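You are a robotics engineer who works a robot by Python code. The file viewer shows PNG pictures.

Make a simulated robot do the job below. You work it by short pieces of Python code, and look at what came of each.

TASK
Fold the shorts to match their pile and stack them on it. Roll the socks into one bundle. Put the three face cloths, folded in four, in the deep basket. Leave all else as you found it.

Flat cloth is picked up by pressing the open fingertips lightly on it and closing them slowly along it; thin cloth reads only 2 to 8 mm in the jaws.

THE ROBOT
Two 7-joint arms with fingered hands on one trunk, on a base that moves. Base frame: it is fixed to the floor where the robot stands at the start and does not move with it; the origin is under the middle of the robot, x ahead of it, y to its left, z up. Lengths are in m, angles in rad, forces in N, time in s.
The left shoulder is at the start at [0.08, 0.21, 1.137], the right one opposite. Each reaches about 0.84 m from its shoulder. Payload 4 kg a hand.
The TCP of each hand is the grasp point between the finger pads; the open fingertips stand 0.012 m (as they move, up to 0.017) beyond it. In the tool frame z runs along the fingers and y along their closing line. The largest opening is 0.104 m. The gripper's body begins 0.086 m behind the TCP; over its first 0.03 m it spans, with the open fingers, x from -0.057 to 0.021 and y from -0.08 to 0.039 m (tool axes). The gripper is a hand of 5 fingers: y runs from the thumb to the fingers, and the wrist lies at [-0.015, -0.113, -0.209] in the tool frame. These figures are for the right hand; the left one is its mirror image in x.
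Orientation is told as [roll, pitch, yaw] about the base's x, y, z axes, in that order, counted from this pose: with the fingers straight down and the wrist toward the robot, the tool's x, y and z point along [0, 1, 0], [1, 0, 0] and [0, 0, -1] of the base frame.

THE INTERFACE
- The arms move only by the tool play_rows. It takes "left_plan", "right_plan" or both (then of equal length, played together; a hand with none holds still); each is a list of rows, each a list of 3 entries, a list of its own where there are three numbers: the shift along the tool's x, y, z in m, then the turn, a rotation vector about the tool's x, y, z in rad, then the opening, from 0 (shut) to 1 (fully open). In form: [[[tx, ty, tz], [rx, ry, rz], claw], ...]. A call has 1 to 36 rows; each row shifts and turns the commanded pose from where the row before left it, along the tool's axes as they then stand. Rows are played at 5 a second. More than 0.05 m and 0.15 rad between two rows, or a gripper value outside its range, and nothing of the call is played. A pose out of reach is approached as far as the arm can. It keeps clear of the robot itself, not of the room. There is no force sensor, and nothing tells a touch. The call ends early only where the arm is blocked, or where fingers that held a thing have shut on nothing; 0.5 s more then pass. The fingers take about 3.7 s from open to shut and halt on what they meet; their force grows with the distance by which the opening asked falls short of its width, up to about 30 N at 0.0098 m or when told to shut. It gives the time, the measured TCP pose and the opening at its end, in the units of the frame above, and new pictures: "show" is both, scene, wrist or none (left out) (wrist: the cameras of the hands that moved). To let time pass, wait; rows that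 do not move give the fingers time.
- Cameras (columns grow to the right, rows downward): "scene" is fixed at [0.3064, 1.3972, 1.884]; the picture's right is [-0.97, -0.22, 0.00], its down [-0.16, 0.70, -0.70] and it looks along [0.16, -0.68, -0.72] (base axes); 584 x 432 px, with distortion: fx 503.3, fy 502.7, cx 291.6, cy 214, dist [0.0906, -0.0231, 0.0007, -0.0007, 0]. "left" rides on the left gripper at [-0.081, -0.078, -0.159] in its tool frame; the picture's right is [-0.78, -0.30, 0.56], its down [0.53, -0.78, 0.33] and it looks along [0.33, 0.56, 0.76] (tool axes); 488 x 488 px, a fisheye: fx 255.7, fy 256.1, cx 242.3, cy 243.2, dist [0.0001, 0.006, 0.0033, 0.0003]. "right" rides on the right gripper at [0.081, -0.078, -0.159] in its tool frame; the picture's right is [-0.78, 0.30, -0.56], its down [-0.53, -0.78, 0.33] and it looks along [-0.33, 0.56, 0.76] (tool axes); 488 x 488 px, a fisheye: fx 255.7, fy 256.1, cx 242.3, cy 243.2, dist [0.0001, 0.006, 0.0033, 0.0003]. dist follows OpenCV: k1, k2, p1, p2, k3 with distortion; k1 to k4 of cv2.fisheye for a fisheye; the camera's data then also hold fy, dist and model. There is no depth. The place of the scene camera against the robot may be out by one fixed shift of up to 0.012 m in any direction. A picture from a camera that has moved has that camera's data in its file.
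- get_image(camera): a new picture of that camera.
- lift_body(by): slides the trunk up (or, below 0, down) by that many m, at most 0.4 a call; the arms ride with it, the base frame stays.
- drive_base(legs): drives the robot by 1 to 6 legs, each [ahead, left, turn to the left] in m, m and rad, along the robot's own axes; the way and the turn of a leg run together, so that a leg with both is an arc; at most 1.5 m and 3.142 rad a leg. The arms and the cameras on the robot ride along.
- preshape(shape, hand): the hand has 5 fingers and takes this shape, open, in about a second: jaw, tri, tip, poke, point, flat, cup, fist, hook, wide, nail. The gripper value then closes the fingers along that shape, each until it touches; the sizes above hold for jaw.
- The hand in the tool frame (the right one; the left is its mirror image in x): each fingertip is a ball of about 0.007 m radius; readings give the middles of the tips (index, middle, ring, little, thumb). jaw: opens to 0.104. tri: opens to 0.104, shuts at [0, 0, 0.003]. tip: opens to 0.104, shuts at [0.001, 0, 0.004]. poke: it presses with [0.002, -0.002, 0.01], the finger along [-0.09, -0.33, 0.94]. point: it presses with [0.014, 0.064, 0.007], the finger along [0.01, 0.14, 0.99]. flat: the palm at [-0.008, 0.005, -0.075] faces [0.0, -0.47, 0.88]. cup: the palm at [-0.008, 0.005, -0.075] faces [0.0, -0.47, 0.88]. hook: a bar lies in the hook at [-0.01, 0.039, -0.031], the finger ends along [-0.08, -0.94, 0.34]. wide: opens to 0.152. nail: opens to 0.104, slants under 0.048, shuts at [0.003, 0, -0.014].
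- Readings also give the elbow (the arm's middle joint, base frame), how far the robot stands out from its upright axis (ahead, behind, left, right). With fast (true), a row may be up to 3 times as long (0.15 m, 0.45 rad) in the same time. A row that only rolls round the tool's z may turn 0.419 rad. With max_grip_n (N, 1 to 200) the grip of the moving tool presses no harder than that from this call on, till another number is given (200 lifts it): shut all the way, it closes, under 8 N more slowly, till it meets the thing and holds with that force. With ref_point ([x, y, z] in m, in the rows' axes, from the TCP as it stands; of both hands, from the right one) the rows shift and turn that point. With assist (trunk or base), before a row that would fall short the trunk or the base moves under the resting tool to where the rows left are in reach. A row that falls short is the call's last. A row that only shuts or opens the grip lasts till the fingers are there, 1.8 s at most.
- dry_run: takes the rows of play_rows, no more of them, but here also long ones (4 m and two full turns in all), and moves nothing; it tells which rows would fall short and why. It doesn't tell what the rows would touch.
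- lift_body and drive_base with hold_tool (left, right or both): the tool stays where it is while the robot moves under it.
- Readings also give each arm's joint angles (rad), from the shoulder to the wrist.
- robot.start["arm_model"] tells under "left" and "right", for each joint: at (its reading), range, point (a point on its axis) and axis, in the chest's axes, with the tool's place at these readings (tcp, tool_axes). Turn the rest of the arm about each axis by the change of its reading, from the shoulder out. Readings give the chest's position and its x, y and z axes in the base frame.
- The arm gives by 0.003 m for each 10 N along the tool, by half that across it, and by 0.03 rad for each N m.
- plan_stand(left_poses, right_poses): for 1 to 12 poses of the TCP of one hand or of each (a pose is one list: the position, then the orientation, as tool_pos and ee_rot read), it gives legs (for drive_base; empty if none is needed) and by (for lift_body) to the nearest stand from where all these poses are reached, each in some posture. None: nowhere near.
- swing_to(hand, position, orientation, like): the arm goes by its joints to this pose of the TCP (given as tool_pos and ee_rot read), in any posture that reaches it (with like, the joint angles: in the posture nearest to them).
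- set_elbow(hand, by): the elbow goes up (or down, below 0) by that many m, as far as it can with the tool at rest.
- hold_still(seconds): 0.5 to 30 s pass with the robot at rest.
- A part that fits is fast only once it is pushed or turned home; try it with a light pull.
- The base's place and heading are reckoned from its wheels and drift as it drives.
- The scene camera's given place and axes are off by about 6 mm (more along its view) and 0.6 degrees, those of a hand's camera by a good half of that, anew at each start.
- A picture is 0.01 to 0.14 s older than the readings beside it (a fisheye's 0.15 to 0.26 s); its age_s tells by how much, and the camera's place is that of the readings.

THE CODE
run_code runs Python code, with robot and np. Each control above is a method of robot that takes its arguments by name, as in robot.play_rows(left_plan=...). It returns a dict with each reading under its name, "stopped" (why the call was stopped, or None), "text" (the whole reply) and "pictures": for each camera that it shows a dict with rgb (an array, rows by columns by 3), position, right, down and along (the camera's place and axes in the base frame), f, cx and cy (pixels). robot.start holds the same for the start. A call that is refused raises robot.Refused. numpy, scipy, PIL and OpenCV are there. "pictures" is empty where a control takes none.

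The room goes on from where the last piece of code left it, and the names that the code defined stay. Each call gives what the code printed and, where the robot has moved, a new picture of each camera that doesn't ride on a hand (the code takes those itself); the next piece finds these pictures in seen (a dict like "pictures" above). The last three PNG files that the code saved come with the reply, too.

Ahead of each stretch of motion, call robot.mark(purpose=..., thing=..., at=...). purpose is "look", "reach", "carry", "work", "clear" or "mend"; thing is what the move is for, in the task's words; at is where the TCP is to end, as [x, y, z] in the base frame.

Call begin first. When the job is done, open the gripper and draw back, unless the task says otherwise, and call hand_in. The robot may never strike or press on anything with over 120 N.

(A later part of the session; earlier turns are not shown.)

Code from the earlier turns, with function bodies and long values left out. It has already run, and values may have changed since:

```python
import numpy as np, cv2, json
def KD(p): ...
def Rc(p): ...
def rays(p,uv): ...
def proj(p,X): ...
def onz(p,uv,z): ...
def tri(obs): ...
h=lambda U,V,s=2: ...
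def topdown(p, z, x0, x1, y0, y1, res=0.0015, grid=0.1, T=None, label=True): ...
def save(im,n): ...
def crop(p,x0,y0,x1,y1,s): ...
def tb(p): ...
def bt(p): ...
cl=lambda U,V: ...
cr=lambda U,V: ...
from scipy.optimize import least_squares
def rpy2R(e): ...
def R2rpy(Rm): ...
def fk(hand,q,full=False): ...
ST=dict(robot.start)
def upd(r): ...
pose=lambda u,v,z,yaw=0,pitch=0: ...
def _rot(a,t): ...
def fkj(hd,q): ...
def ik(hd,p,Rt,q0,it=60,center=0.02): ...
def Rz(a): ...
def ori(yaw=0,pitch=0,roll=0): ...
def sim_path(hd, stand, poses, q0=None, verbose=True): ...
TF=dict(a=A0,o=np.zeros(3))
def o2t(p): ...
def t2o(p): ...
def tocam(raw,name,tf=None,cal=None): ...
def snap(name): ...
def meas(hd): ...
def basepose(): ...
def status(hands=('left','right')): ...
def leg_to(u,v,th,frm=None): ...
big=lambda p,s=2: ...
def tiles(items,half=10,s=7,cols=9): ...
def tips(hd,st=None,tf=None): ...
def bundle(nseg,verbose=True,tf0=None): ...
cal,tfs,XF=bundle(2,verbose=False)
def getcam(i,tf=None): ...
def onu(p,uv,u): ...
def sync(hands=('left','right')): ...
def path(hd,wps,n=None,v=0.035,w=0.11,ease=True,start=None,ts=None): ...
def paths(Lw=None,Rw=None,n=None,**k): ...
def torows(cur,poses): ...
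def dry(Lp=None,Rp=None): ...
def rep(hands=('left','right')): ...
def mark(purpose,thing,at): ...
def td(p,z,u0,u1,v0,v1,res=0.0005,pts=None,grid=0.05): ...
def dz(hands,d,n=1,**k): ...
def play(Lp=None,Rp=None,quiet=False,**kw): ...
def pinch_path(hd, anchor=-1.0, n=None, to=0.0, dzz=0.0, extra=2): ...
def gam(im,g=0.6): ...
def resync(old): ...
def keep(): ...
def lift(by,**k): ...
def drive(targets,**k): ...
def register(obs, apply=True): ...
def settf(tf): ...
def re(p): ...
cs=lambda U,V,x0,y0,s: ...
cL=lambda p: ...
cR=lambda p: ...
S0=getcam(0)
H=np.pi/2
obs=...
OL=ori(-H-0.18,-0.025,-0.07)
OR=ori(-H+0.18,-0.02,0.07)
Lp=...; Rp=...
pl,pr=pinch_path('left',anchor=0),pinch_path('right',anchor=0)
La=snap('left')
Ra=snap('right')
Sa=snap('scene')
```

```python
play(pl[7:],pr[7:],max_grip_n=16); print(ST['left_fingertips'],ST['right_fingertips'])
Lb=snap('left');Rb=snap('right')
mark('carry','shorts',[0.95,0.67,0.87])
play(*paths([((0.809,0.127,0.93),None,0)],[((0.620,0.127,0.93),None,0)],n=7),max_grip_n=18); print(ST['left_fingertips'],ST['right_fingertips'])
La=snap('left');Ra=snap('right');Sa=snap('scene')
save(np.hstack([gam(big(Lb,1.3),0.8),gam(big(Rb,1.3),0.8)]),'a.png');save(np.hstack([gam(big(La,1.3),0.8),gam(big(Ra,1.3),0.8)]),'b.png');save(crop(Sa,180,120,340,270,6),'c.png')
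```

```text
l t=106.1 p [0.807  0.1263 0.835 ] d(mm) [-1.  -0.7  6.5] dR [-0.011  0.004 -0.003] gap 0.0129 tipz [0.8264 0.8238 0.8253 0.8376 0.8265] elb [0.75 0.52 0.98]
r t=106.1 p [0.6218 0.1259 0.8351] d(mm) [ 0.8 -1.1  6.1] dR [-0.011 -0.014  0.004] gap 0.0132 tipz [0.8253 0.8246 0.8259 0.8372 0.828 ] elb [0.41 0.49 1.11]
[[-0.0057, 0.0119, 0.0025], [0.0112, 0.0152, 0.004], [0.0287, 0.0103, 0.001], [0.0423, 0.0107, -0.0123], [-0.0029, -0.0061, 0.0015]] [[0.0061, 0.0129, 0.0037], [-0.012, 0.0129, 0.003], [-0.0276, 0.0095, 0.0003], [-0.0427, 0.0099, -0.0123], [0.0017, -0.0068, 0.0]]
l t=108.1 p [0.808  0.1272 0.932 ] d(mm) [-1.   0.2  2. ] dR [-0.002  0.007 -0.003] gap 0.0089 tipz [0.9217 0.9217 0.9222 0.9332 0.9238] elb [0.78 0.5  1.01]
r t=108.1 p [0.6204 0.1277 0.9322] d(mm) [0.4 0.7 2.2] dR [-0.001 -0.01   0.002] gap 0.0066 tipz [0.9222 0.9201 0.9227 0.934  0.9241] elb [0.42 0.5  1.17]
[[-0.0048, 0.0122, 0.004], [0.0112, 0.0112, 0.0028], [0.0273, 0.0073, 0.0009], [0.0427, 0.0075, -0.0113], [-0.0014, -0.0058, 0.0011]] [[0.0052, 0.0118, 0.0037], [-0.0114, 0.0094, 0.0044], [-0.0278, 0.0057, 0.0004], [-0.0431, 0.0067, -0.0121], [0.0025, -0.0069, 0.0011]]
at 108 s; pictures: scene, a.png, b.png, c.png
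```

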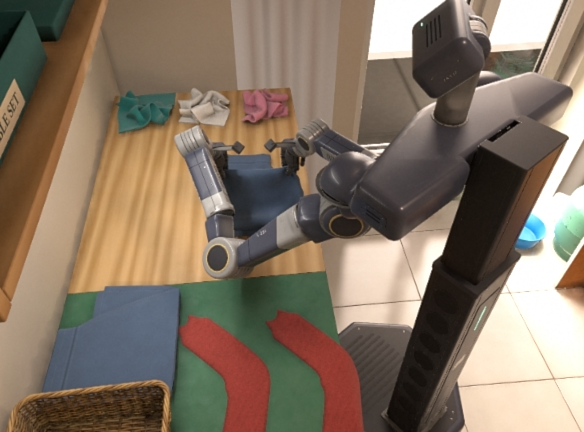

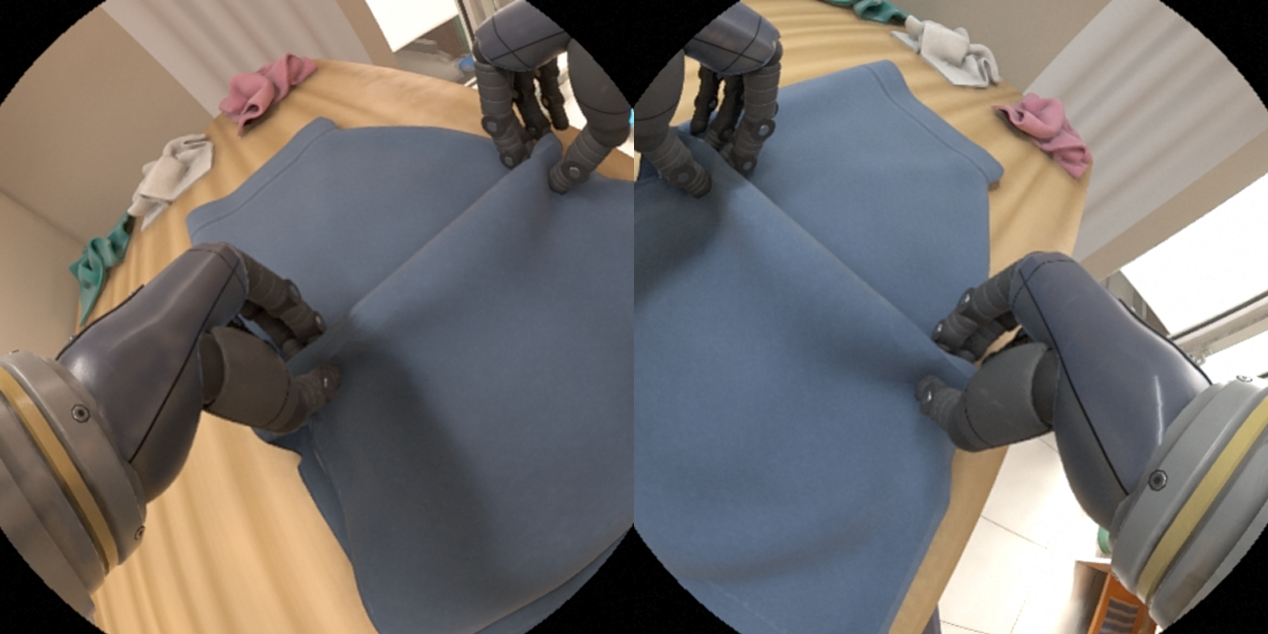

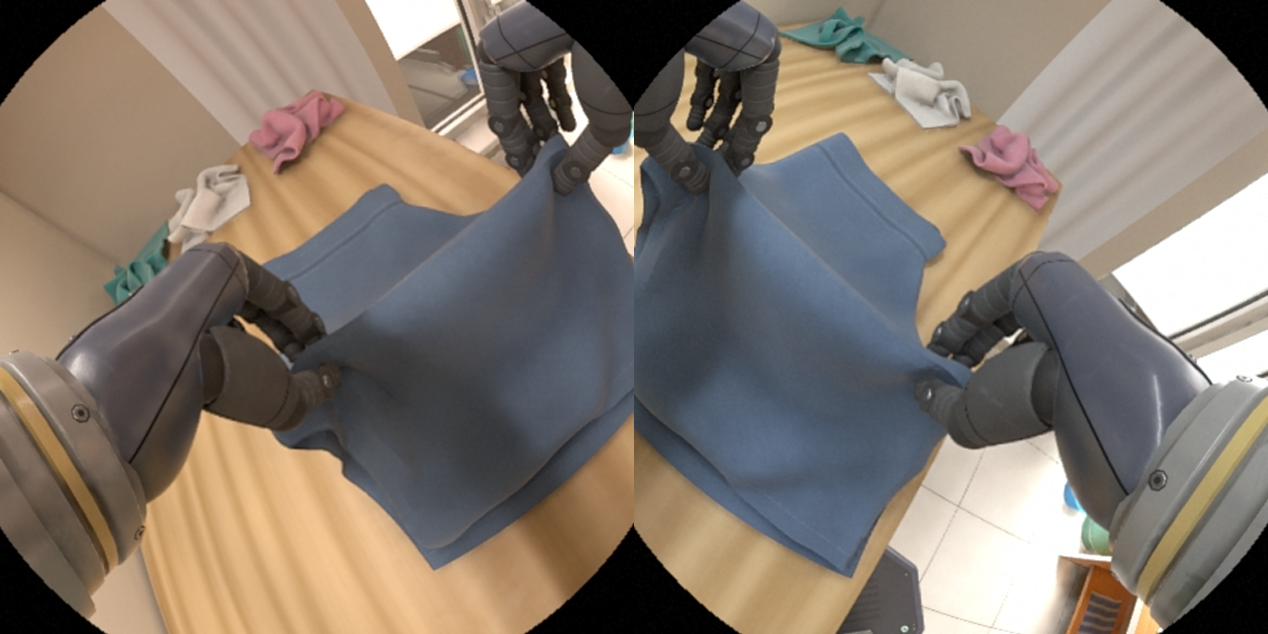

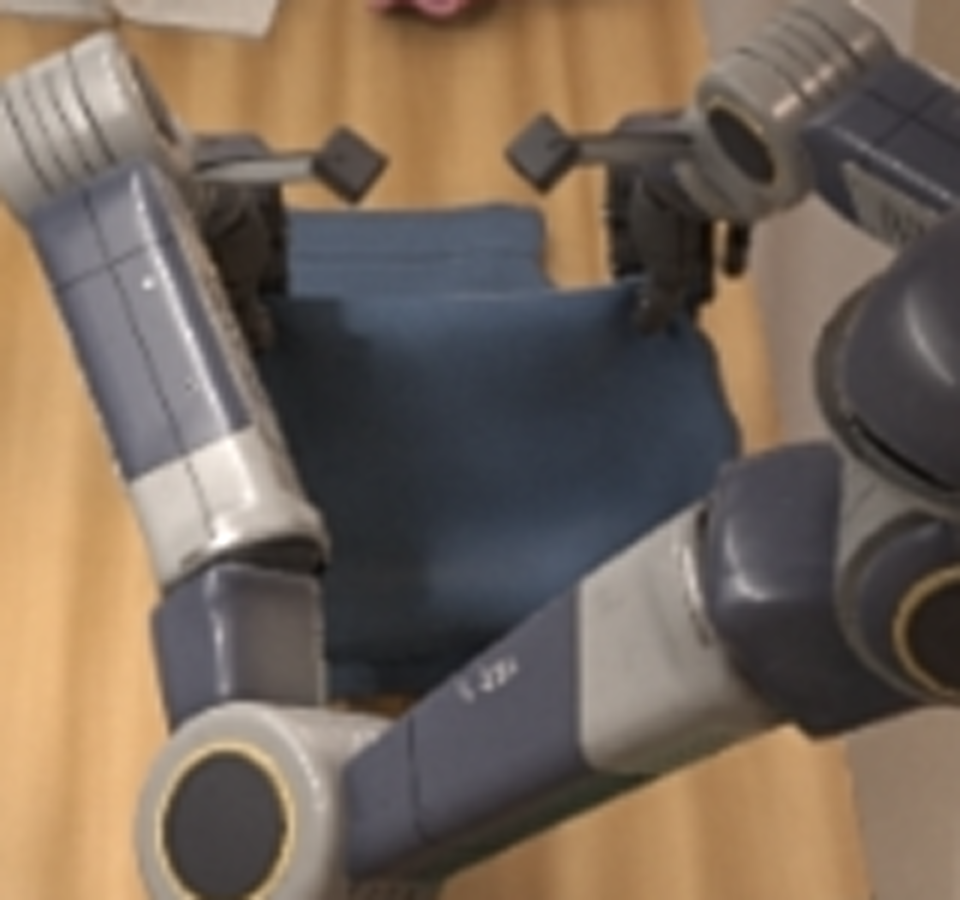

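```python
def pair(mid,yaw,pitch,half=0.095,spread=0.18,roll=0.07,c=0):
    ex=np.array([-np.sin(yaw),np.cos(yaw),0]); mid=np.array(mid,float)
    return (mid+ex*half,ori(yaw-spread,pitch,-roll),c),(mid-ex*half,ori(yaw+spread,pitch,roll),c)
b=basepose(); m2=np.r_[b[:2]+(Rz(b[2])@[0.50,0.02,0])[:2],1.15]; print(m2)
W=[pair((0.7145,0.127,1.04),-H,-0.15),pair((0.70,0.12,1.125),-H+0.12,-0.3),pair(m2,b[2],-0.55)]
Lp,Rp=paths([w[0] for w in W],[w[1] for w in W],n=15)
if dry(Lp,Rp):
    play(Lp,Rp); status()
    La=snap('left');Ra=snap('right');Sa=snap('scene')
    save(np.hstack([gam(big(La,1.3),0.8),gam(big(Ra,1.3),0.8)]),'b.png');save(gam(crop(Sa,180,70,360,250,5),0.8),'c.png')
```

```text
[0.6274 0.0826 1.15  ]
DRY: every row is in reach
l t=113.0 p [0.7046 0.1386 1.1529] d(mm) [0.1 0.5 2.9] dR [-0.006  0.007  0.005] gap 0.0079 tipz [1.1492 1.1478 1.1471 1.1565 1.142 ] elb [0.81 0.48 1.06]
r t=113.0 p [0.5484 0.0288 1.1507] d(mm) [-1.9  1.7  0.7] dR [ 0.002 -0.006  0.007] gap 0.0063 tipz [1.1467 1.1442 1.1445 1.1547 1.1393] elb [0.47 0.35 1.07]
t 113.0 stopped None base [ 0.3189  0.4766 -0.9467  1.1871]
  left [0.7046 0.1386 1.1529] rpy [-0.08  -0.552 -1.117] gap 0.0079 elbow [0.81 0.48 1.06] q [ 0.67  1.19 -0.89  2.2   0.6  -1.56  0.8 ]
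  right [0.5484 0.0288 1.1507] rpy [ 0.077 -0.553 -0.764] gap 0.0063 elbow [0.47 0.35 1.07] q [-1.12  1.19  0.91  2.19 -0.55 -1.57 -0.69]
at 113 s; pictures: scene, b.png, c.png
```

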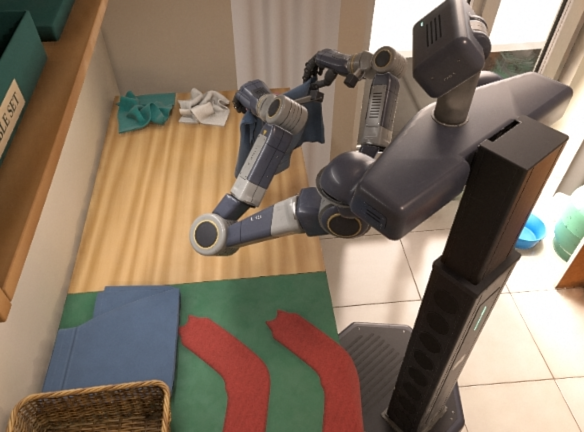

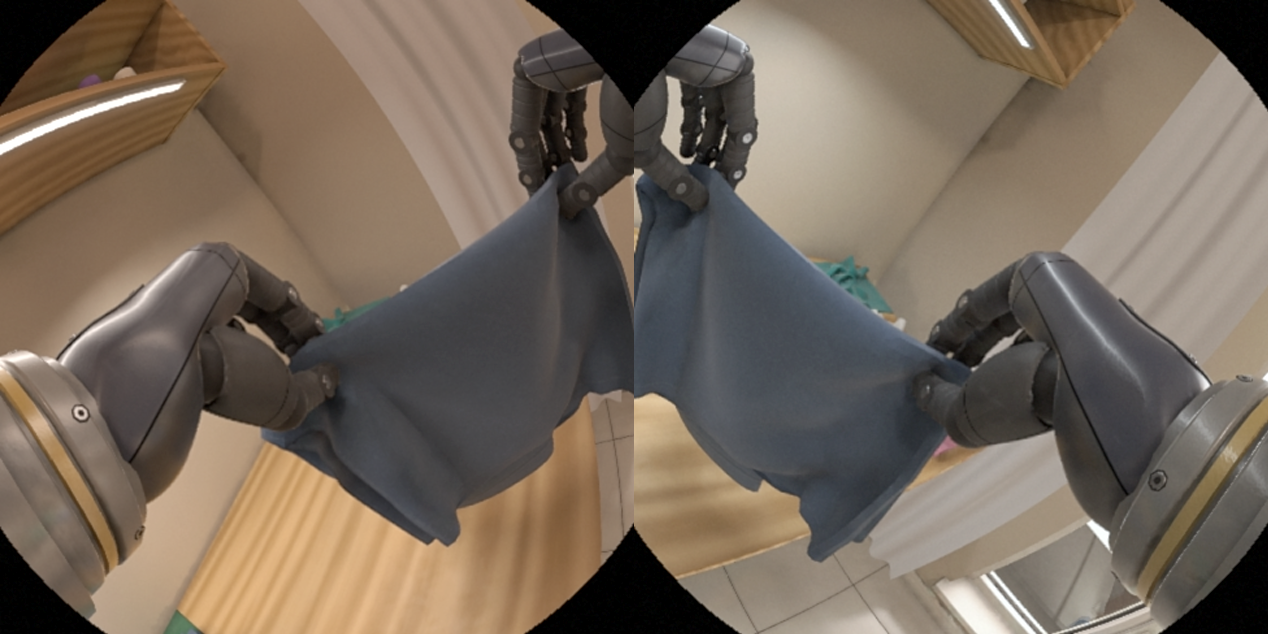

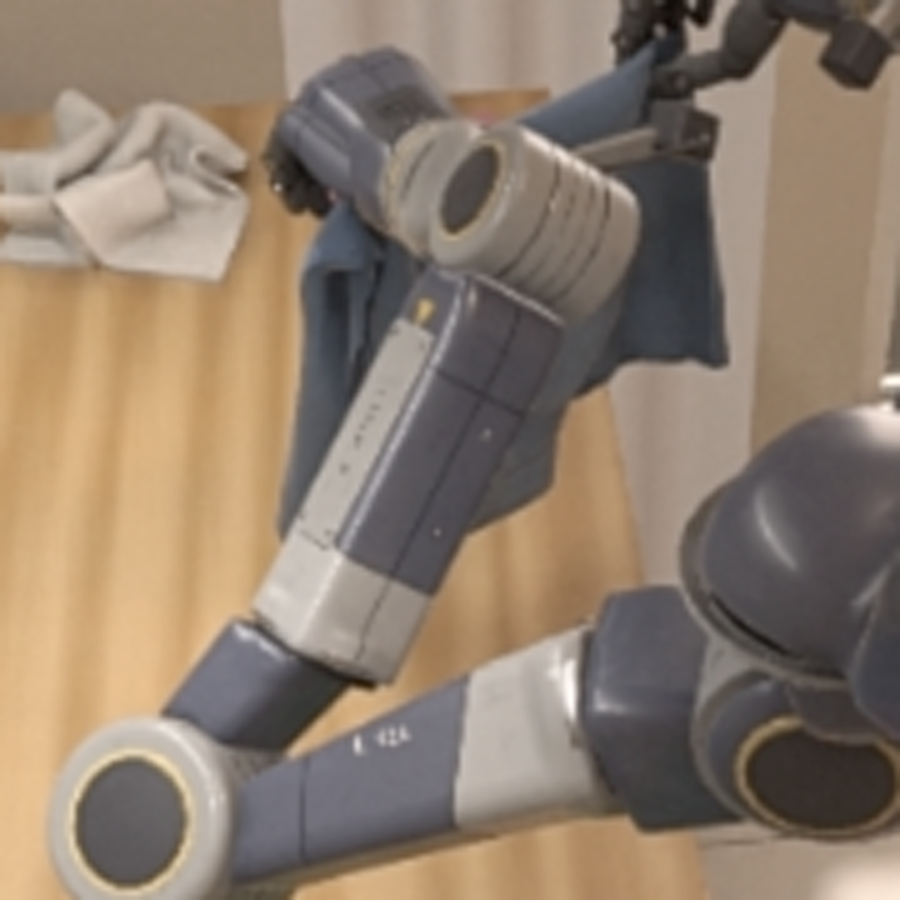

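```python
drive([(0.34,0.555,0.0)]); status()
La=snap('left');Ra=snap('right');Sa=snap('scene')
save(gam(big(La),0.8),'a.png');save(gam(big(Ra),0.8),'b.png');save(gam(crop(Sa,80,180,330,420,4),0.8),'c.png')
```

```text
t 117.6 stopped None base [ 0.3438  0.5531 -0.0267  1.1871]
  left [0.8462 0.6528 1.1529] rpy [-0.078 -0.552 -0.199] gap 0.0056 elbow [0.64 0.94 1.06] q [ 0.67  1.19 -0.89  2.2   0.6  -1.56  0.8 ]
  right [0.8387 0.4614 1.1509] rpy [ 0.075 -0.553  0.152] gap 0.0063 elbow [0.53 0.59 1.07] q [-1.12  1.2   0.91  2.19 -0.55 -1.57 -0.69]
at 118 s; pictures: scene, a.png, b.png, c.png
```

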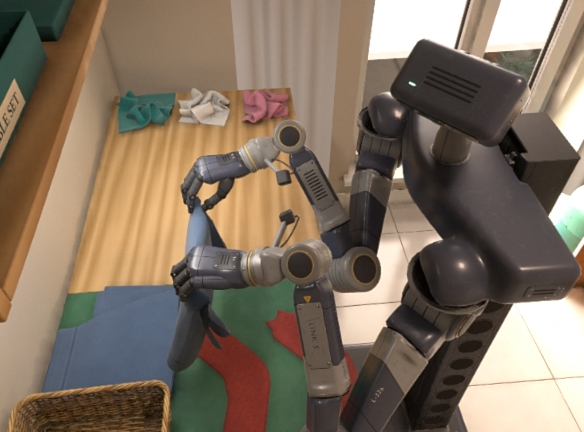

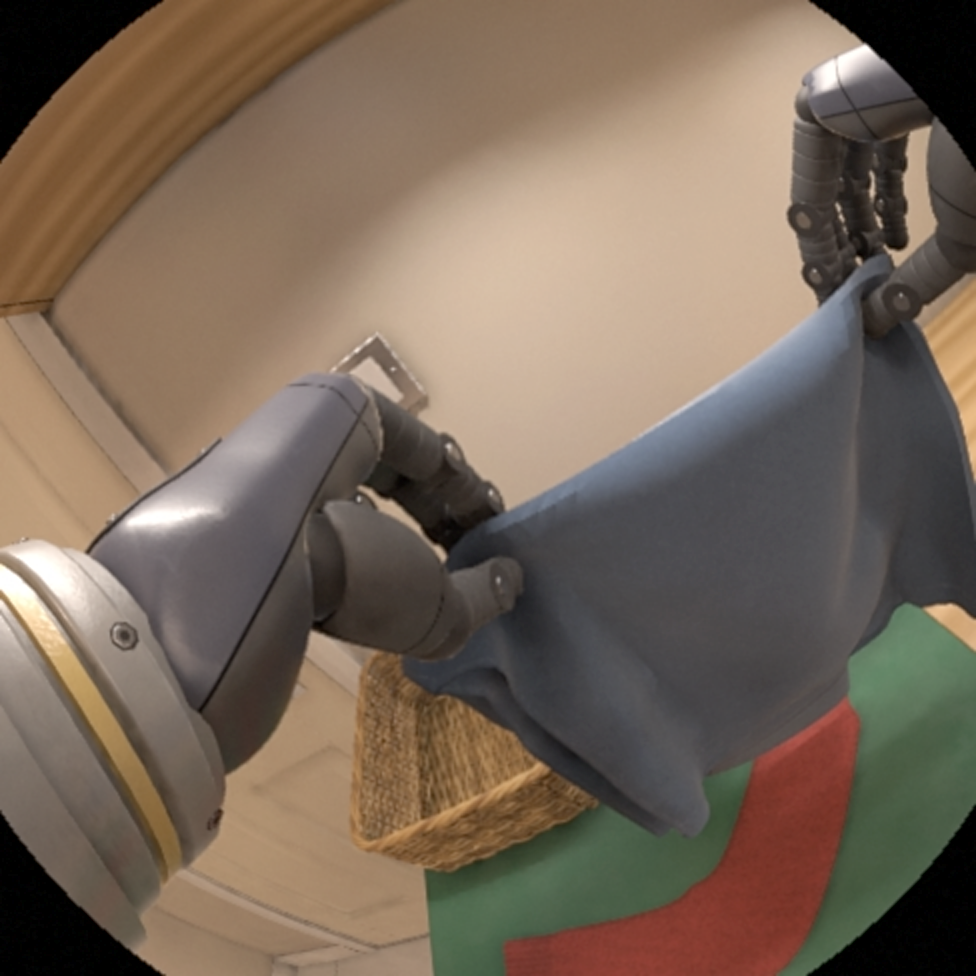

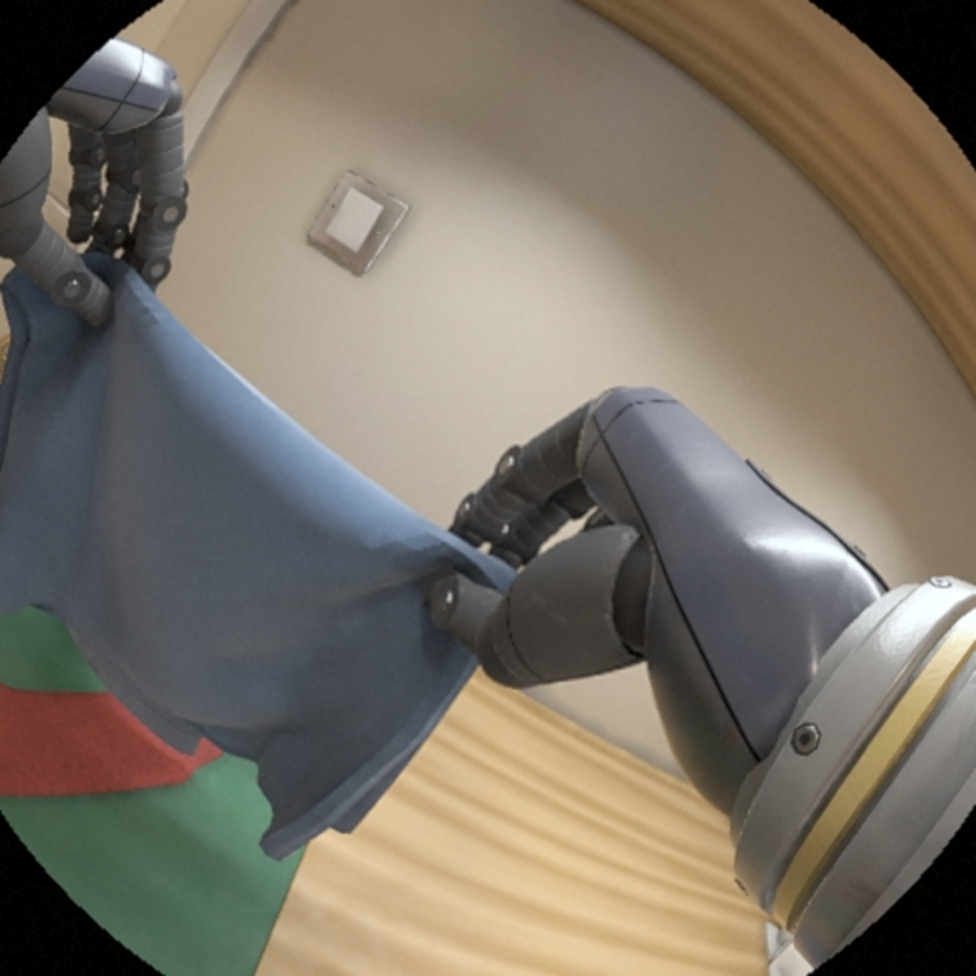

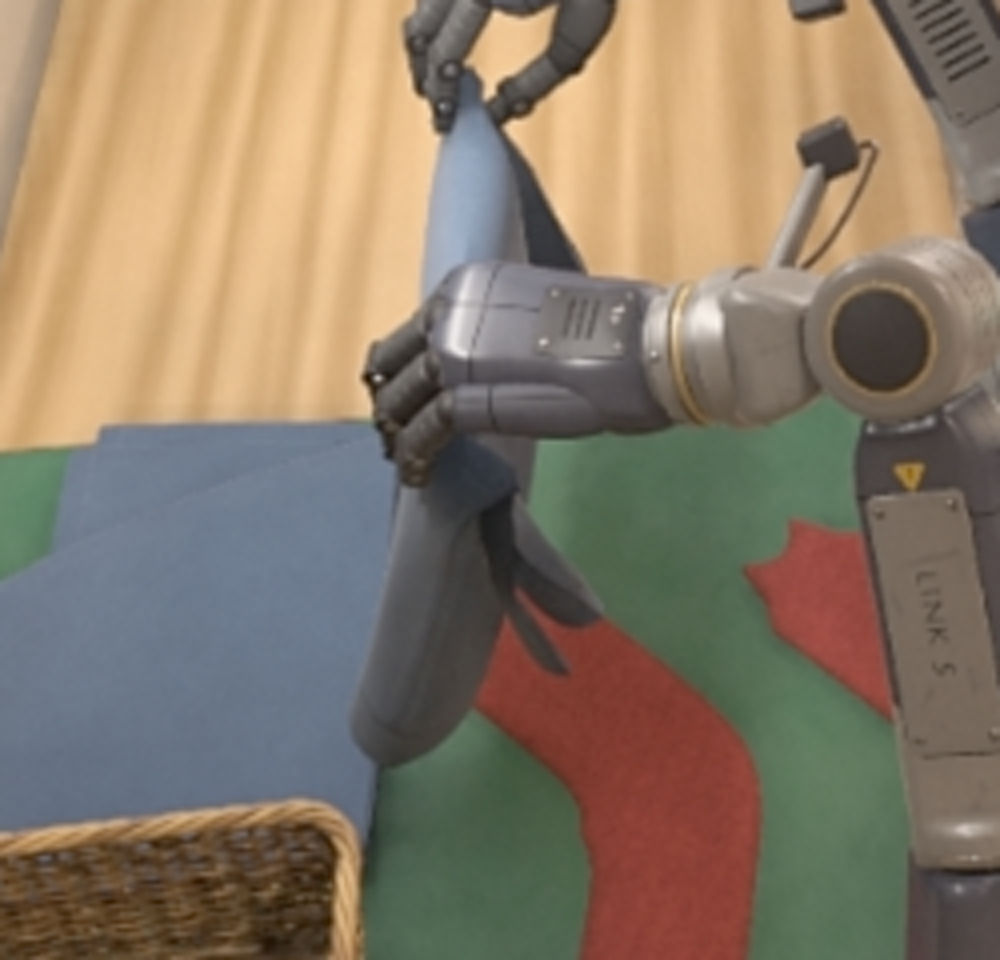

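```python
it=[(f'{hd} {j}',Sa['rgb'],proj(Sa,tips(hd)[j])[0]) for hd in('left','right') for j in(0,2,3,4)]
save(tiles(it,half=16,s=5,cols=8),'c.png')
save(np.hstack([td(La,0.822,0.6,1.0,0.4,1.0,res=0.001),td(Ra,0.822,0.6,1.0,0.2,0.8,res=0.001)]),'a.png')
save(np.hstack([td(getcam(3),0.822,0.6,1.0,0.4,1.0,res=0.001),td(S0,0.822,0.6,1.0,0.2,0.8,res=0.001)]),'b.png')
print('switch',tri([(Ra,h(352,218)),(getcam(49),h(92,260)),(getcam(26),h(74,247))]))
print('leg inner corners',tri([(La,h(697,835)),(Sa,cs(597,622,80,180,4))]),tri([(La,h(660,835)),(Sa,cs(566,674,80,180,4))]))
print('waist outer corner',tri([(La,h(848,693)),(Ra,h(194,753))]))
```

```text
switch (array([1.1988, 0.7062, 1.1933]), [0.0026, 0.0028, 0.0023])
leg inner corners (array([0.8001, 0.6594, 0.95  ]), [0.0023, 0.0023]) (array([0.8174, 0.6811, 0.9391]), [0.0025, 0.0025])
waist outer corner (array([0.8573, 0.5191, 0.8719]), [0.0002, 0.0002])
at 118 s; pictures: c.png, a.png, b.png
```

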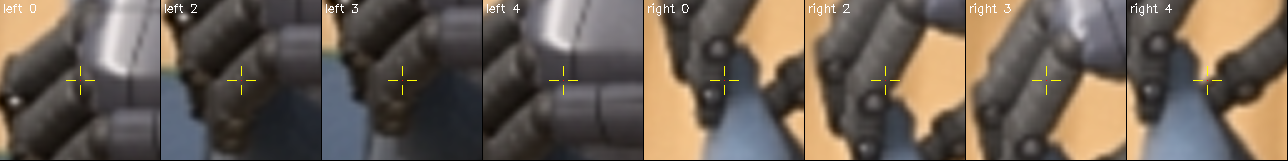

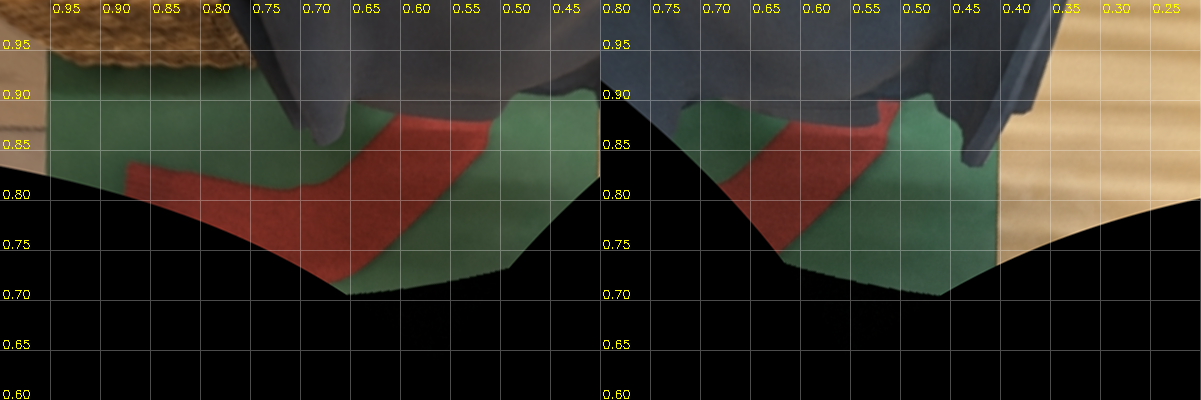

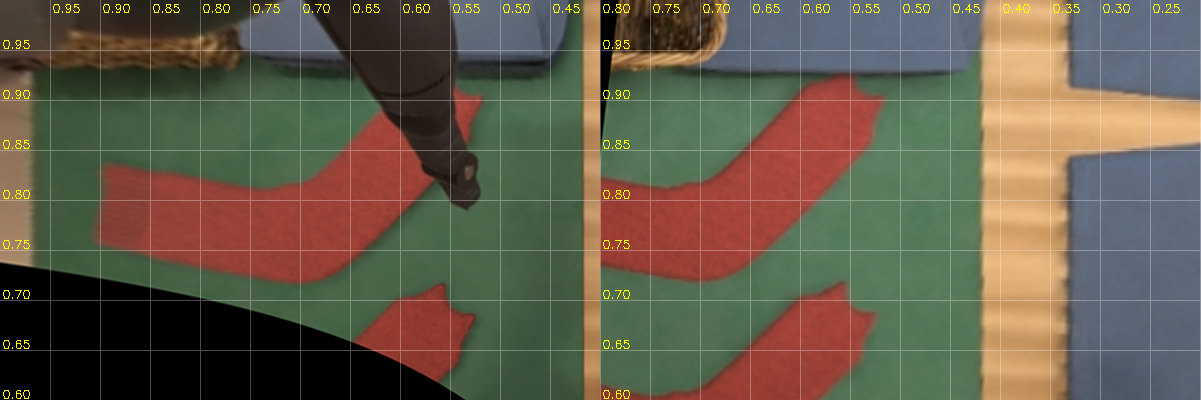

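```python
def register2(pts=(),lines=(),apply=True):
    # lines: (picture, uv, axis(0=u,1=v), value, z)
    def res(x):
        tf=dict(a=TF['a']+x[2],o=TF['o']+np.r_[x[:2],0]); r=[]
        for p,uv,X in pts: r+=list(proj(tocam(p['raw'],p['name'],tf=tf),X)[0]-uv)
        for p,uv,ax,val,z in lines: r.append((onz(tocam(p['raw'],p['name'],tf=tf),uv,z)[0][ax]-val)/0.0015)
        return np.r_[r,x/0.03]
    s=least_squares(res,np.zeros(3),loss='soft_l1',x_scale=0.01); print('reg',s.x,'res',s.fun[:-3].round(1))
    if apply: settf(dict(a=TF['a']+s.x[2],o=TF['o']+np.r_[s.x[:2],0]))
def frompix(p,uvt,z=0.822): return tuple(proj(p,[uvt[0],uvt[1],z])[0])
register2(pts=[(La,frompix(La,(0.837,0.873)),np.array([0.836,0.892,0.822])),(La,frompix(La,(0.815,0.675)),np.array([0.817,0.690,0.822]))],
 lines=[(Ra,frompix(Ra,(0.75,0.4015)),1,0.4172,0.822),(Ra,frompix(Ra,(0.87,0.4025)),1,0.4174,0.822),(La,frompix(La,(0.88,0.954)),1,0.967,0.822),(La,frompix(La,(0.718,0.665)),0,0.719,0.822)])
La=re(La);Ra=re(Ra); status()
print('switch',tri([(Ra,h(352,218)),(getcam(49),h(92,260)),(getcam(26),h(74,247))]))
for uv in[(352,170),(410,206),(360,277),(306,238)]: print(onu(Ra,h(*uv),1.212))
print('leg inner corners',tri([(La,h(697,835)),(Sa,cs(597,622,80,180,4))]),tri([(La,h(660,835)),(Sa,cs(566,674,80,180,4))]))
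print('waist outer corner',tri([(La,h(848,693)),(Ra,h(194,753))]))
print('hem outer',tri([(La,h(975,612)),(Ra,h(276,858))]))
for z in(0.87,0.88,0.89): print(onz(Sa,cs(385,765,80,180,4),z),onz(Sa,cs(352,725,80,180,4),z))
```

```text
reg [ 0.0001 -0.0123 -0.0043] res [-1.6  1.1 -0.2 -0.6 -0.6  0.3  1.6  0. ]
t 117.6 stopped None base [ 0.3453  0.5662 -0.0223  1.1871]
  left [0.8472 0.6681 1.1529] rpy [-0.078 -0.552 -0.194] gap 0.0056 elbow [0.64 0.95 1.06] q [ 0.67  1.19 -0.89  2.2   0.6  -1.56  0.8 ]
  right [0.8406 0.4766 1.1509] rpy [ 0.075 -0.553  0.157] gap 0.0063 elbow [0.53 0.61 1.07] q [-1.12  1.2   0.91  2.19 -0.55 -1.57 -0.69]
switch (array([1.2239, 0.7282, 1.1958]), [0.0036, 0.0025, 0.0031])
[[1.212  0.7575 1.238 ]]
[[1.212  0.679  1.2379]]
[[1.212  0.6814 1.1458]]
[[1.212  0.7605 1.1487]]
leg inner corners (array([0.7967, 0.6712, 0.9672]), [0.0002, 0.0002]) (array([0.8137, 0.692 , 0.9555]), [0.0001, 0.0001])
waist outer corner (array([0.859 , 0.5344, 0.8719]), [0.0002, 0.0002])
hem outer (array([0.7959, 0.4611, 0.9491]), [0.0045, 0.0045])
[[0.9169 0.6852 0.87  ]] [[0.9358 0.6599 0.87  ]]
[[0.9151 0.6905 0.88  ]] [[0.9338 0.6655 0.88  ]]
[[0.9133 0.6959 0.89  ]] [[0.9318 0.6711 0.89  ]]
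at 118 s; pictures: none, as the robot has not moved
```

```python
mark('carry','shorts',[0.945,0.67,0.87])
W=[pair((1.0,0.573,1.155),0,-0.8,half=0.098),pair((1.15,0.573,1.148),0,-1.0,half=0.098),pair((1.163,0.573,1.135),0,-1.0,half=0.098)]
W2=[pair((1.16,0.573,1.10),0,-1.0,half=0.098),pair((1.145,0.573,1.055),0,-0.95,half=0.098)]
W3=[pair((1.04,0.573,0.96),0,-0.85,half=0.098),pair((0.94,0.573,0.875),0,-0.65,half=0.098)]
Lp,Rp=paths([w[0] for w in W+W2+W3],[w[1] for w in W+W2+W3],n=30)
if dry(Lp,Rp):
    Lp,Rp=paths([w[0] for w in W],[w[1] for w in W],n=14)
    play(Lp,Rp); status()
    La=snap('left');Ra=snap('right');Sa=snap('scene')
    save(np.hstack([gam(big(La,1.3),0.8),gam(big(Ra,1.3),0.8)]),'b.png');save(gam(crop(Sa,0,190,220,420,4.5),0.8),'c.png')
```

```text
DRY: every row is in reach
l t=121.5 p [1.1629 0.6697 1.1367] d(mm) [-0.1 -1.3  1.7] dR [-0.003  0.003 -0.002] gap 0.0056 tipz [1.1378 1.1368 1.1333 1.1412 1.1253] elb [0.68 0.87 1.05]
r t=121.5 p [1.1606 0.4782 1.1344] d(mm) [-2.4  3.2 -0.6] dR [0.004 0.003 0.009] gap 0.0036 tipz [1.136  1.1322 1.1292 1.1361 1.1228] elb [0.66 0.5  1.07]
t 121.5 stopped None base [ 0.3453  0.5663 -0.0223  1.1871]
  left [1.1629 0.6697 1.1367] rpy [-0.077 -0.998 -0.176] gap 0.0056 elbow [0.68 0.87 1.05] q [ 0.33  1.15 -0.85  1.02  0.09 -0.3   0.71]
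  right [1.1606 0.4782 1.1344] rpy [ 0.079 -0.998  0.182] gap 0.0036 elbow [0.66 0.5  1.07] q [-0.5   1.2   0.94  0.96  0.41 -0.54 -1.17]
at 122 s; pictures: scene, b.png, c.png
```

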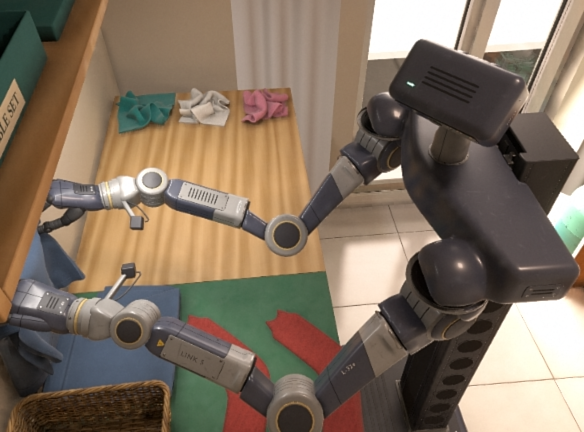

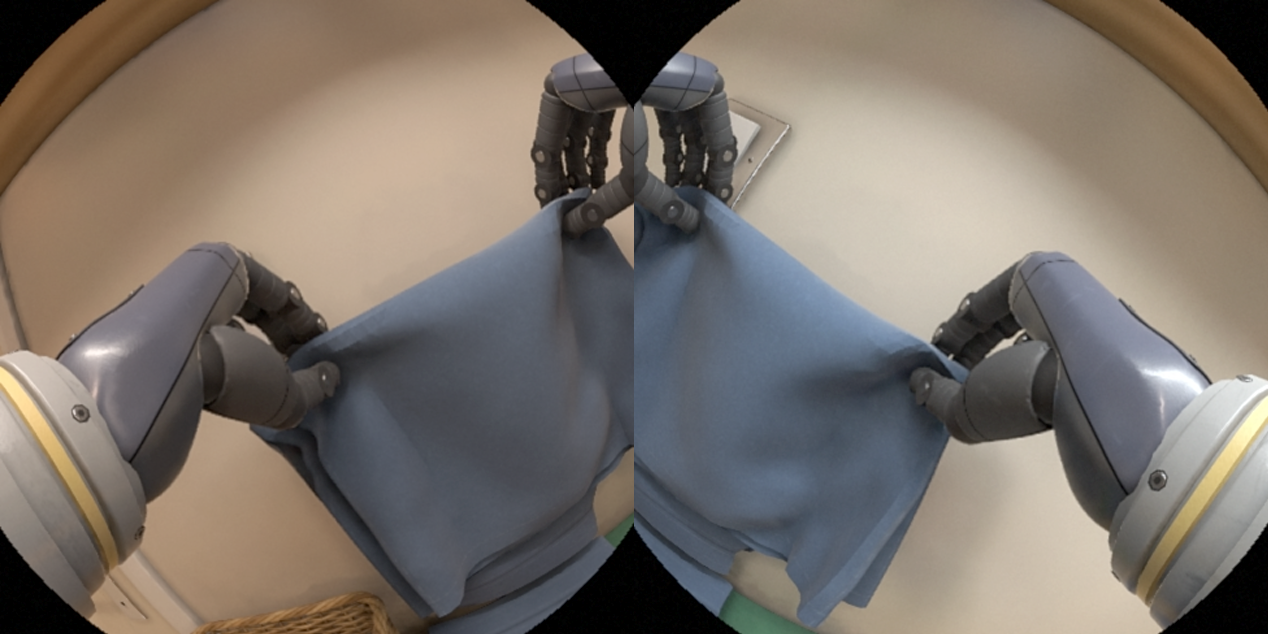

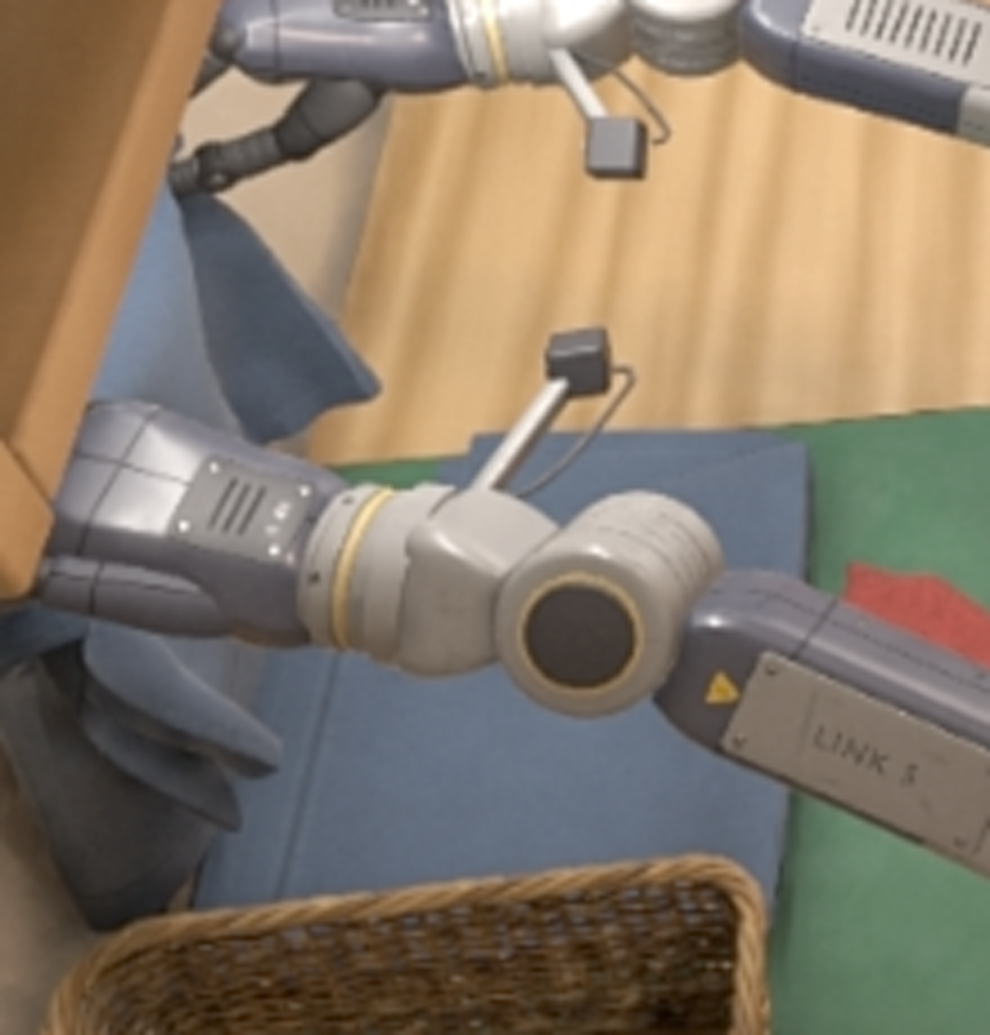

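```python
for z in(0.85,0.87,0.89): print(onz(Sa,cs(97,925,0,190,4.5),z),onz(Sa,cs(205,845,0,190,4.5),z))
c13=lambda U,V:((U+.5)/1.3-.5,(V+.5)/1.3-.5)
print('waist outer',tri([(La,c13(597,537)),(Ra,c13(726-634,578))]))
print('hem inner',tri([(La,c13(440,615)),(Sa,cs(278,770,0,190,4.5))]))
print('hem outer',tri([(Ra,c13(810-634,626)),(Sa,cs(381,392,0,190,4.5))]))
print(ST['left_fingertips'],ST['right_fingertips'])
save(gam(crop(La,230,330,488,488,4),0.7),'a.png');save(gam(crop(Ra,0,330,258,488,4),0.7),'b.png')
```

```text
[[1.2307 0.6888 0.85  ]] [[1.1923 0.6553 0.85  ]]
[[1.2212 0.6992 0.87  ]] [[1.1834 0.6663 0.87  ]]
[[1.2116 0.7096 0.89  ]] [[1.1746 0.6773 0.89  ]]
waist outer (array([1.1826, 0.539 , 0.858 ]), [0.0012, 0.0012])
hem inner (array([1.1234, 0.6817, 0.9551]), [0.0, 0.0])
hem outer (array([1.1218, 0.4674, 0.943 ]), [0.0003, 0.0003])
[[-0.007, 0.0117, 0.0038], [0.0112, 0.0118, 0.0043], [0.0281, 0.0059, 0.0003], [0.0423, 0.0074, -0.0131], [-0.0018, -0.0047, 0.0009]] [[0.0047, 0.0131, 0.0049], [-0.0109, 0.0092, 0.0046], [-0.0282, 0.0035, -0.0002], [-0.0437, 0.0049, -0.0119], [0.0056, -0.005, 0.0012]]
at 122 s; pictures: a.png, b.png
```

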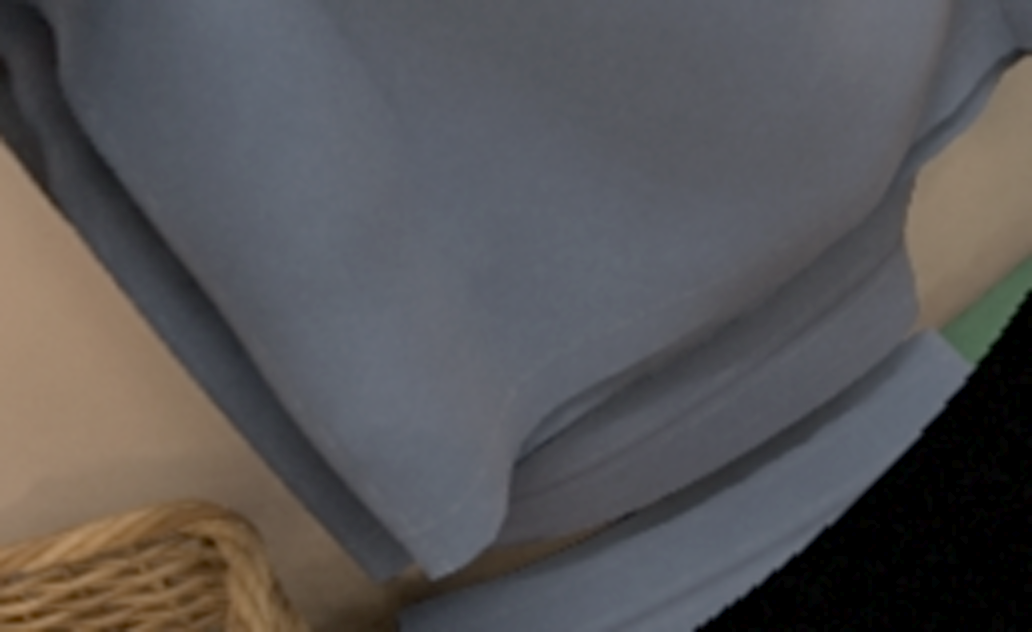

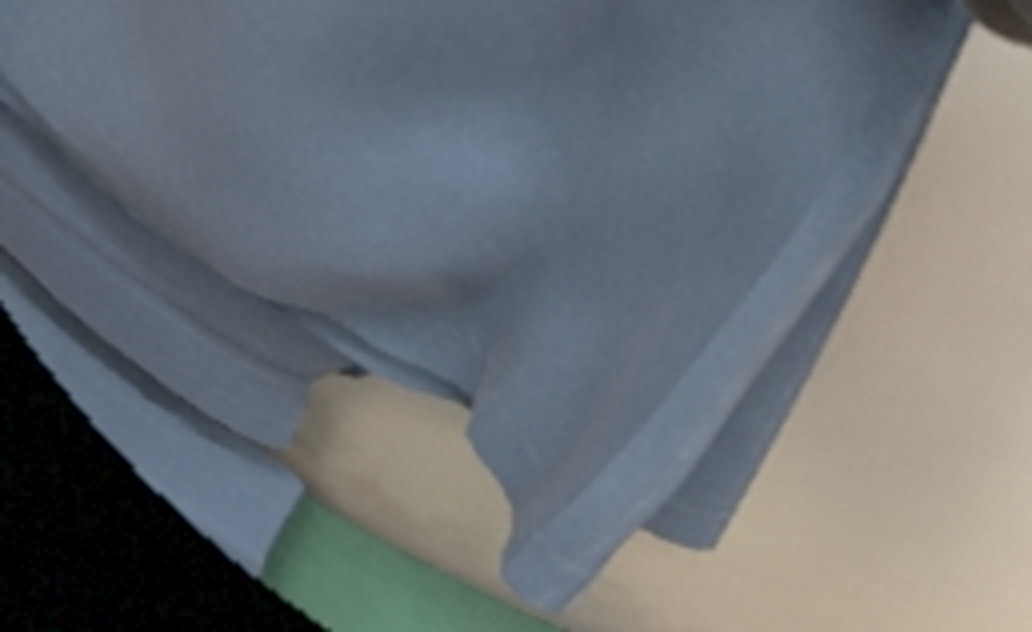

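```python
W2=[pair((1.160,0.574,1.115),0,-1.0,half=0.0945),pair((1.148,0.574,1.085),0,-1.0,half=0.0945),pair((1.138,0.574,1.045),0,-0.95,half=0.0945)]
Lp,Rp=paths([w[0] for w in W2],[w[1] for w in W2],n=7)
play(Lp,Rp)
La=snap('left');Ra=snap('right');Sa=snap('scene')
save(np.hstack([gam(big(La,1.3),0.8),gam(big(Ra,1.3),0.8)]),'b.png');save(gam(crop(Sa,0,190,220,420,4.5),0.8),'c.png')
```

```text
l t=124.9 p [1.1376 0.6687 1.0474] d(mm) [-0.4  0.2  2.4] dR [-0.01   0.003  0.004] gap 0.0056 tipz [1.0481 1.0469 1.0436 1.0519 1.0357] elb [0.64 0.86 0.99]
r t=124.9 p [1.1355 0.4815 1.0469] d(mm) [-2.5  2.   1.9] dR [ 0.006 -0.004  0.01 ] gap 0.0036 tipz [1.048  1.0443 1.0416 1.0488 1.0354] elb [0.62 0.49 1.02]
at 125 s; pictures: scene, b.png, c.png
```

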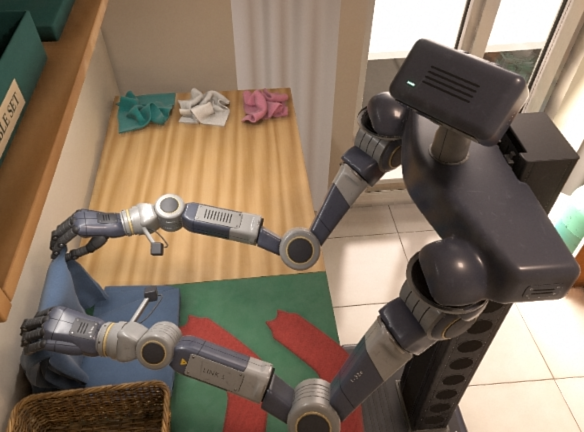

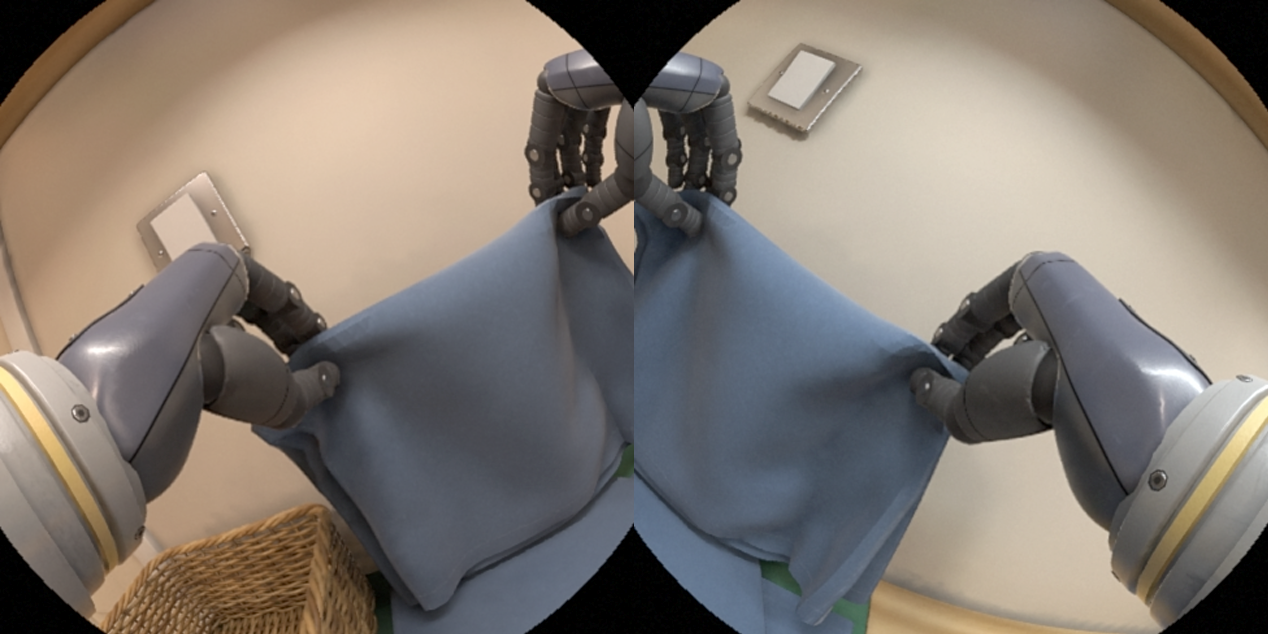

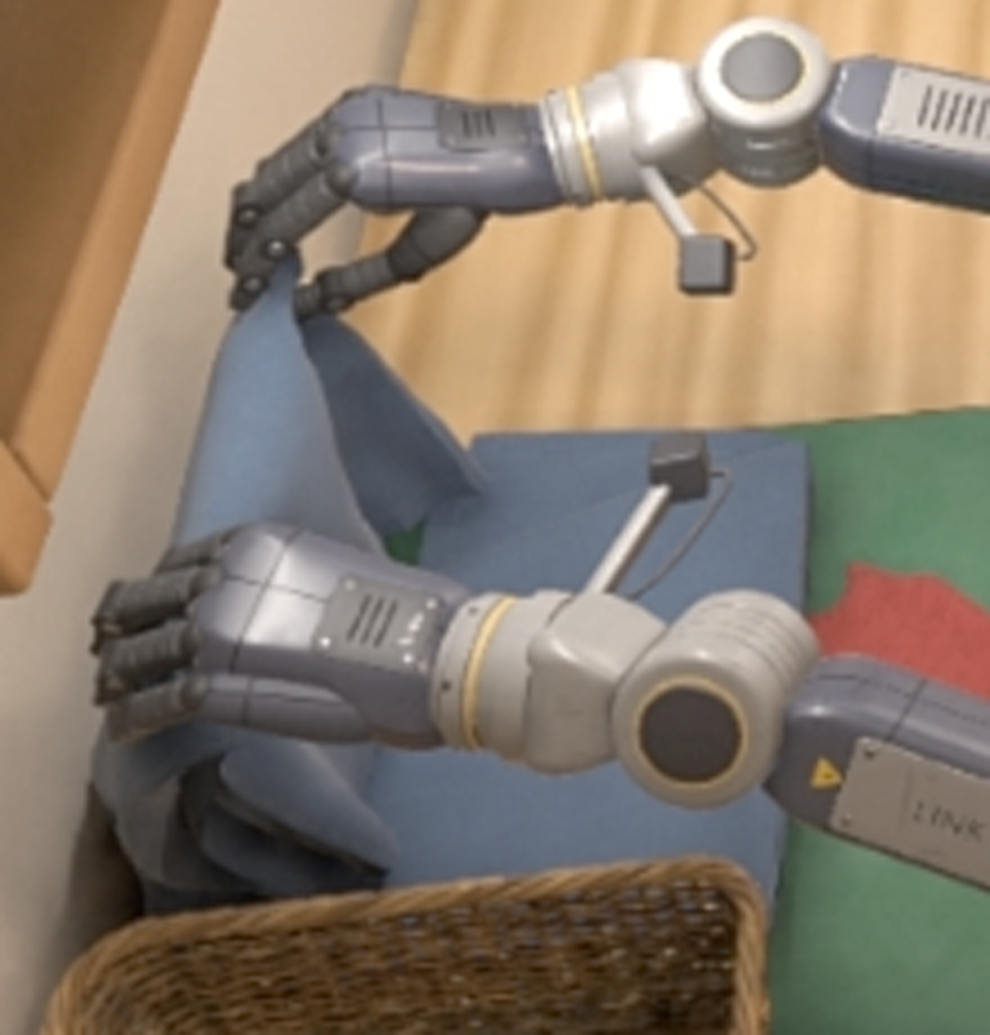

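```python
W3=[pair((1.11,0.574,1.027),0,-0.95,half=0.0945),pair((1.06,0.574,0.998),0,-0.92,half=0.0945),pair((0.985,0.574,0.935),0,-0.8,half=0.0945)]
Lp,Rp=paths([w[0] for w in W3],[w[1] for w in W3],n=9)
play(Lp,Rp)
La=snap('left');Ra=snap('right');Sa=snap('scene')
save(np.hstack([gam(big(La,1.3),0.8),gam(big(Ra,1.3),0.8)]),'b.png');save(gam(crop(Sa,0,220,220,420,5),0.8),'c.png')
```

```text
l t=128.4 p [0.9847 0.6672 0.9384] d(mm) [-0.3 -1.3  3.4] dR [-0.007  0.002  0.005] gap 0.0056 tipz [0.9376 0.9362 0.9339 0.9435 0.9271] elb [0.51 0.86 0.91]
r t=128.4 p [0.9826 0.4815 0.9359] d(mm) [-2.4  2.   0.9] dR [ 0.005 -0.002  0.012] gap 0.0036 tipz [0.9352 0.9318 0.93   0.9383 0.9248] elb [0.48 0.49 0.93]
at 128 s; pictures: scene, b.png, c.png
```

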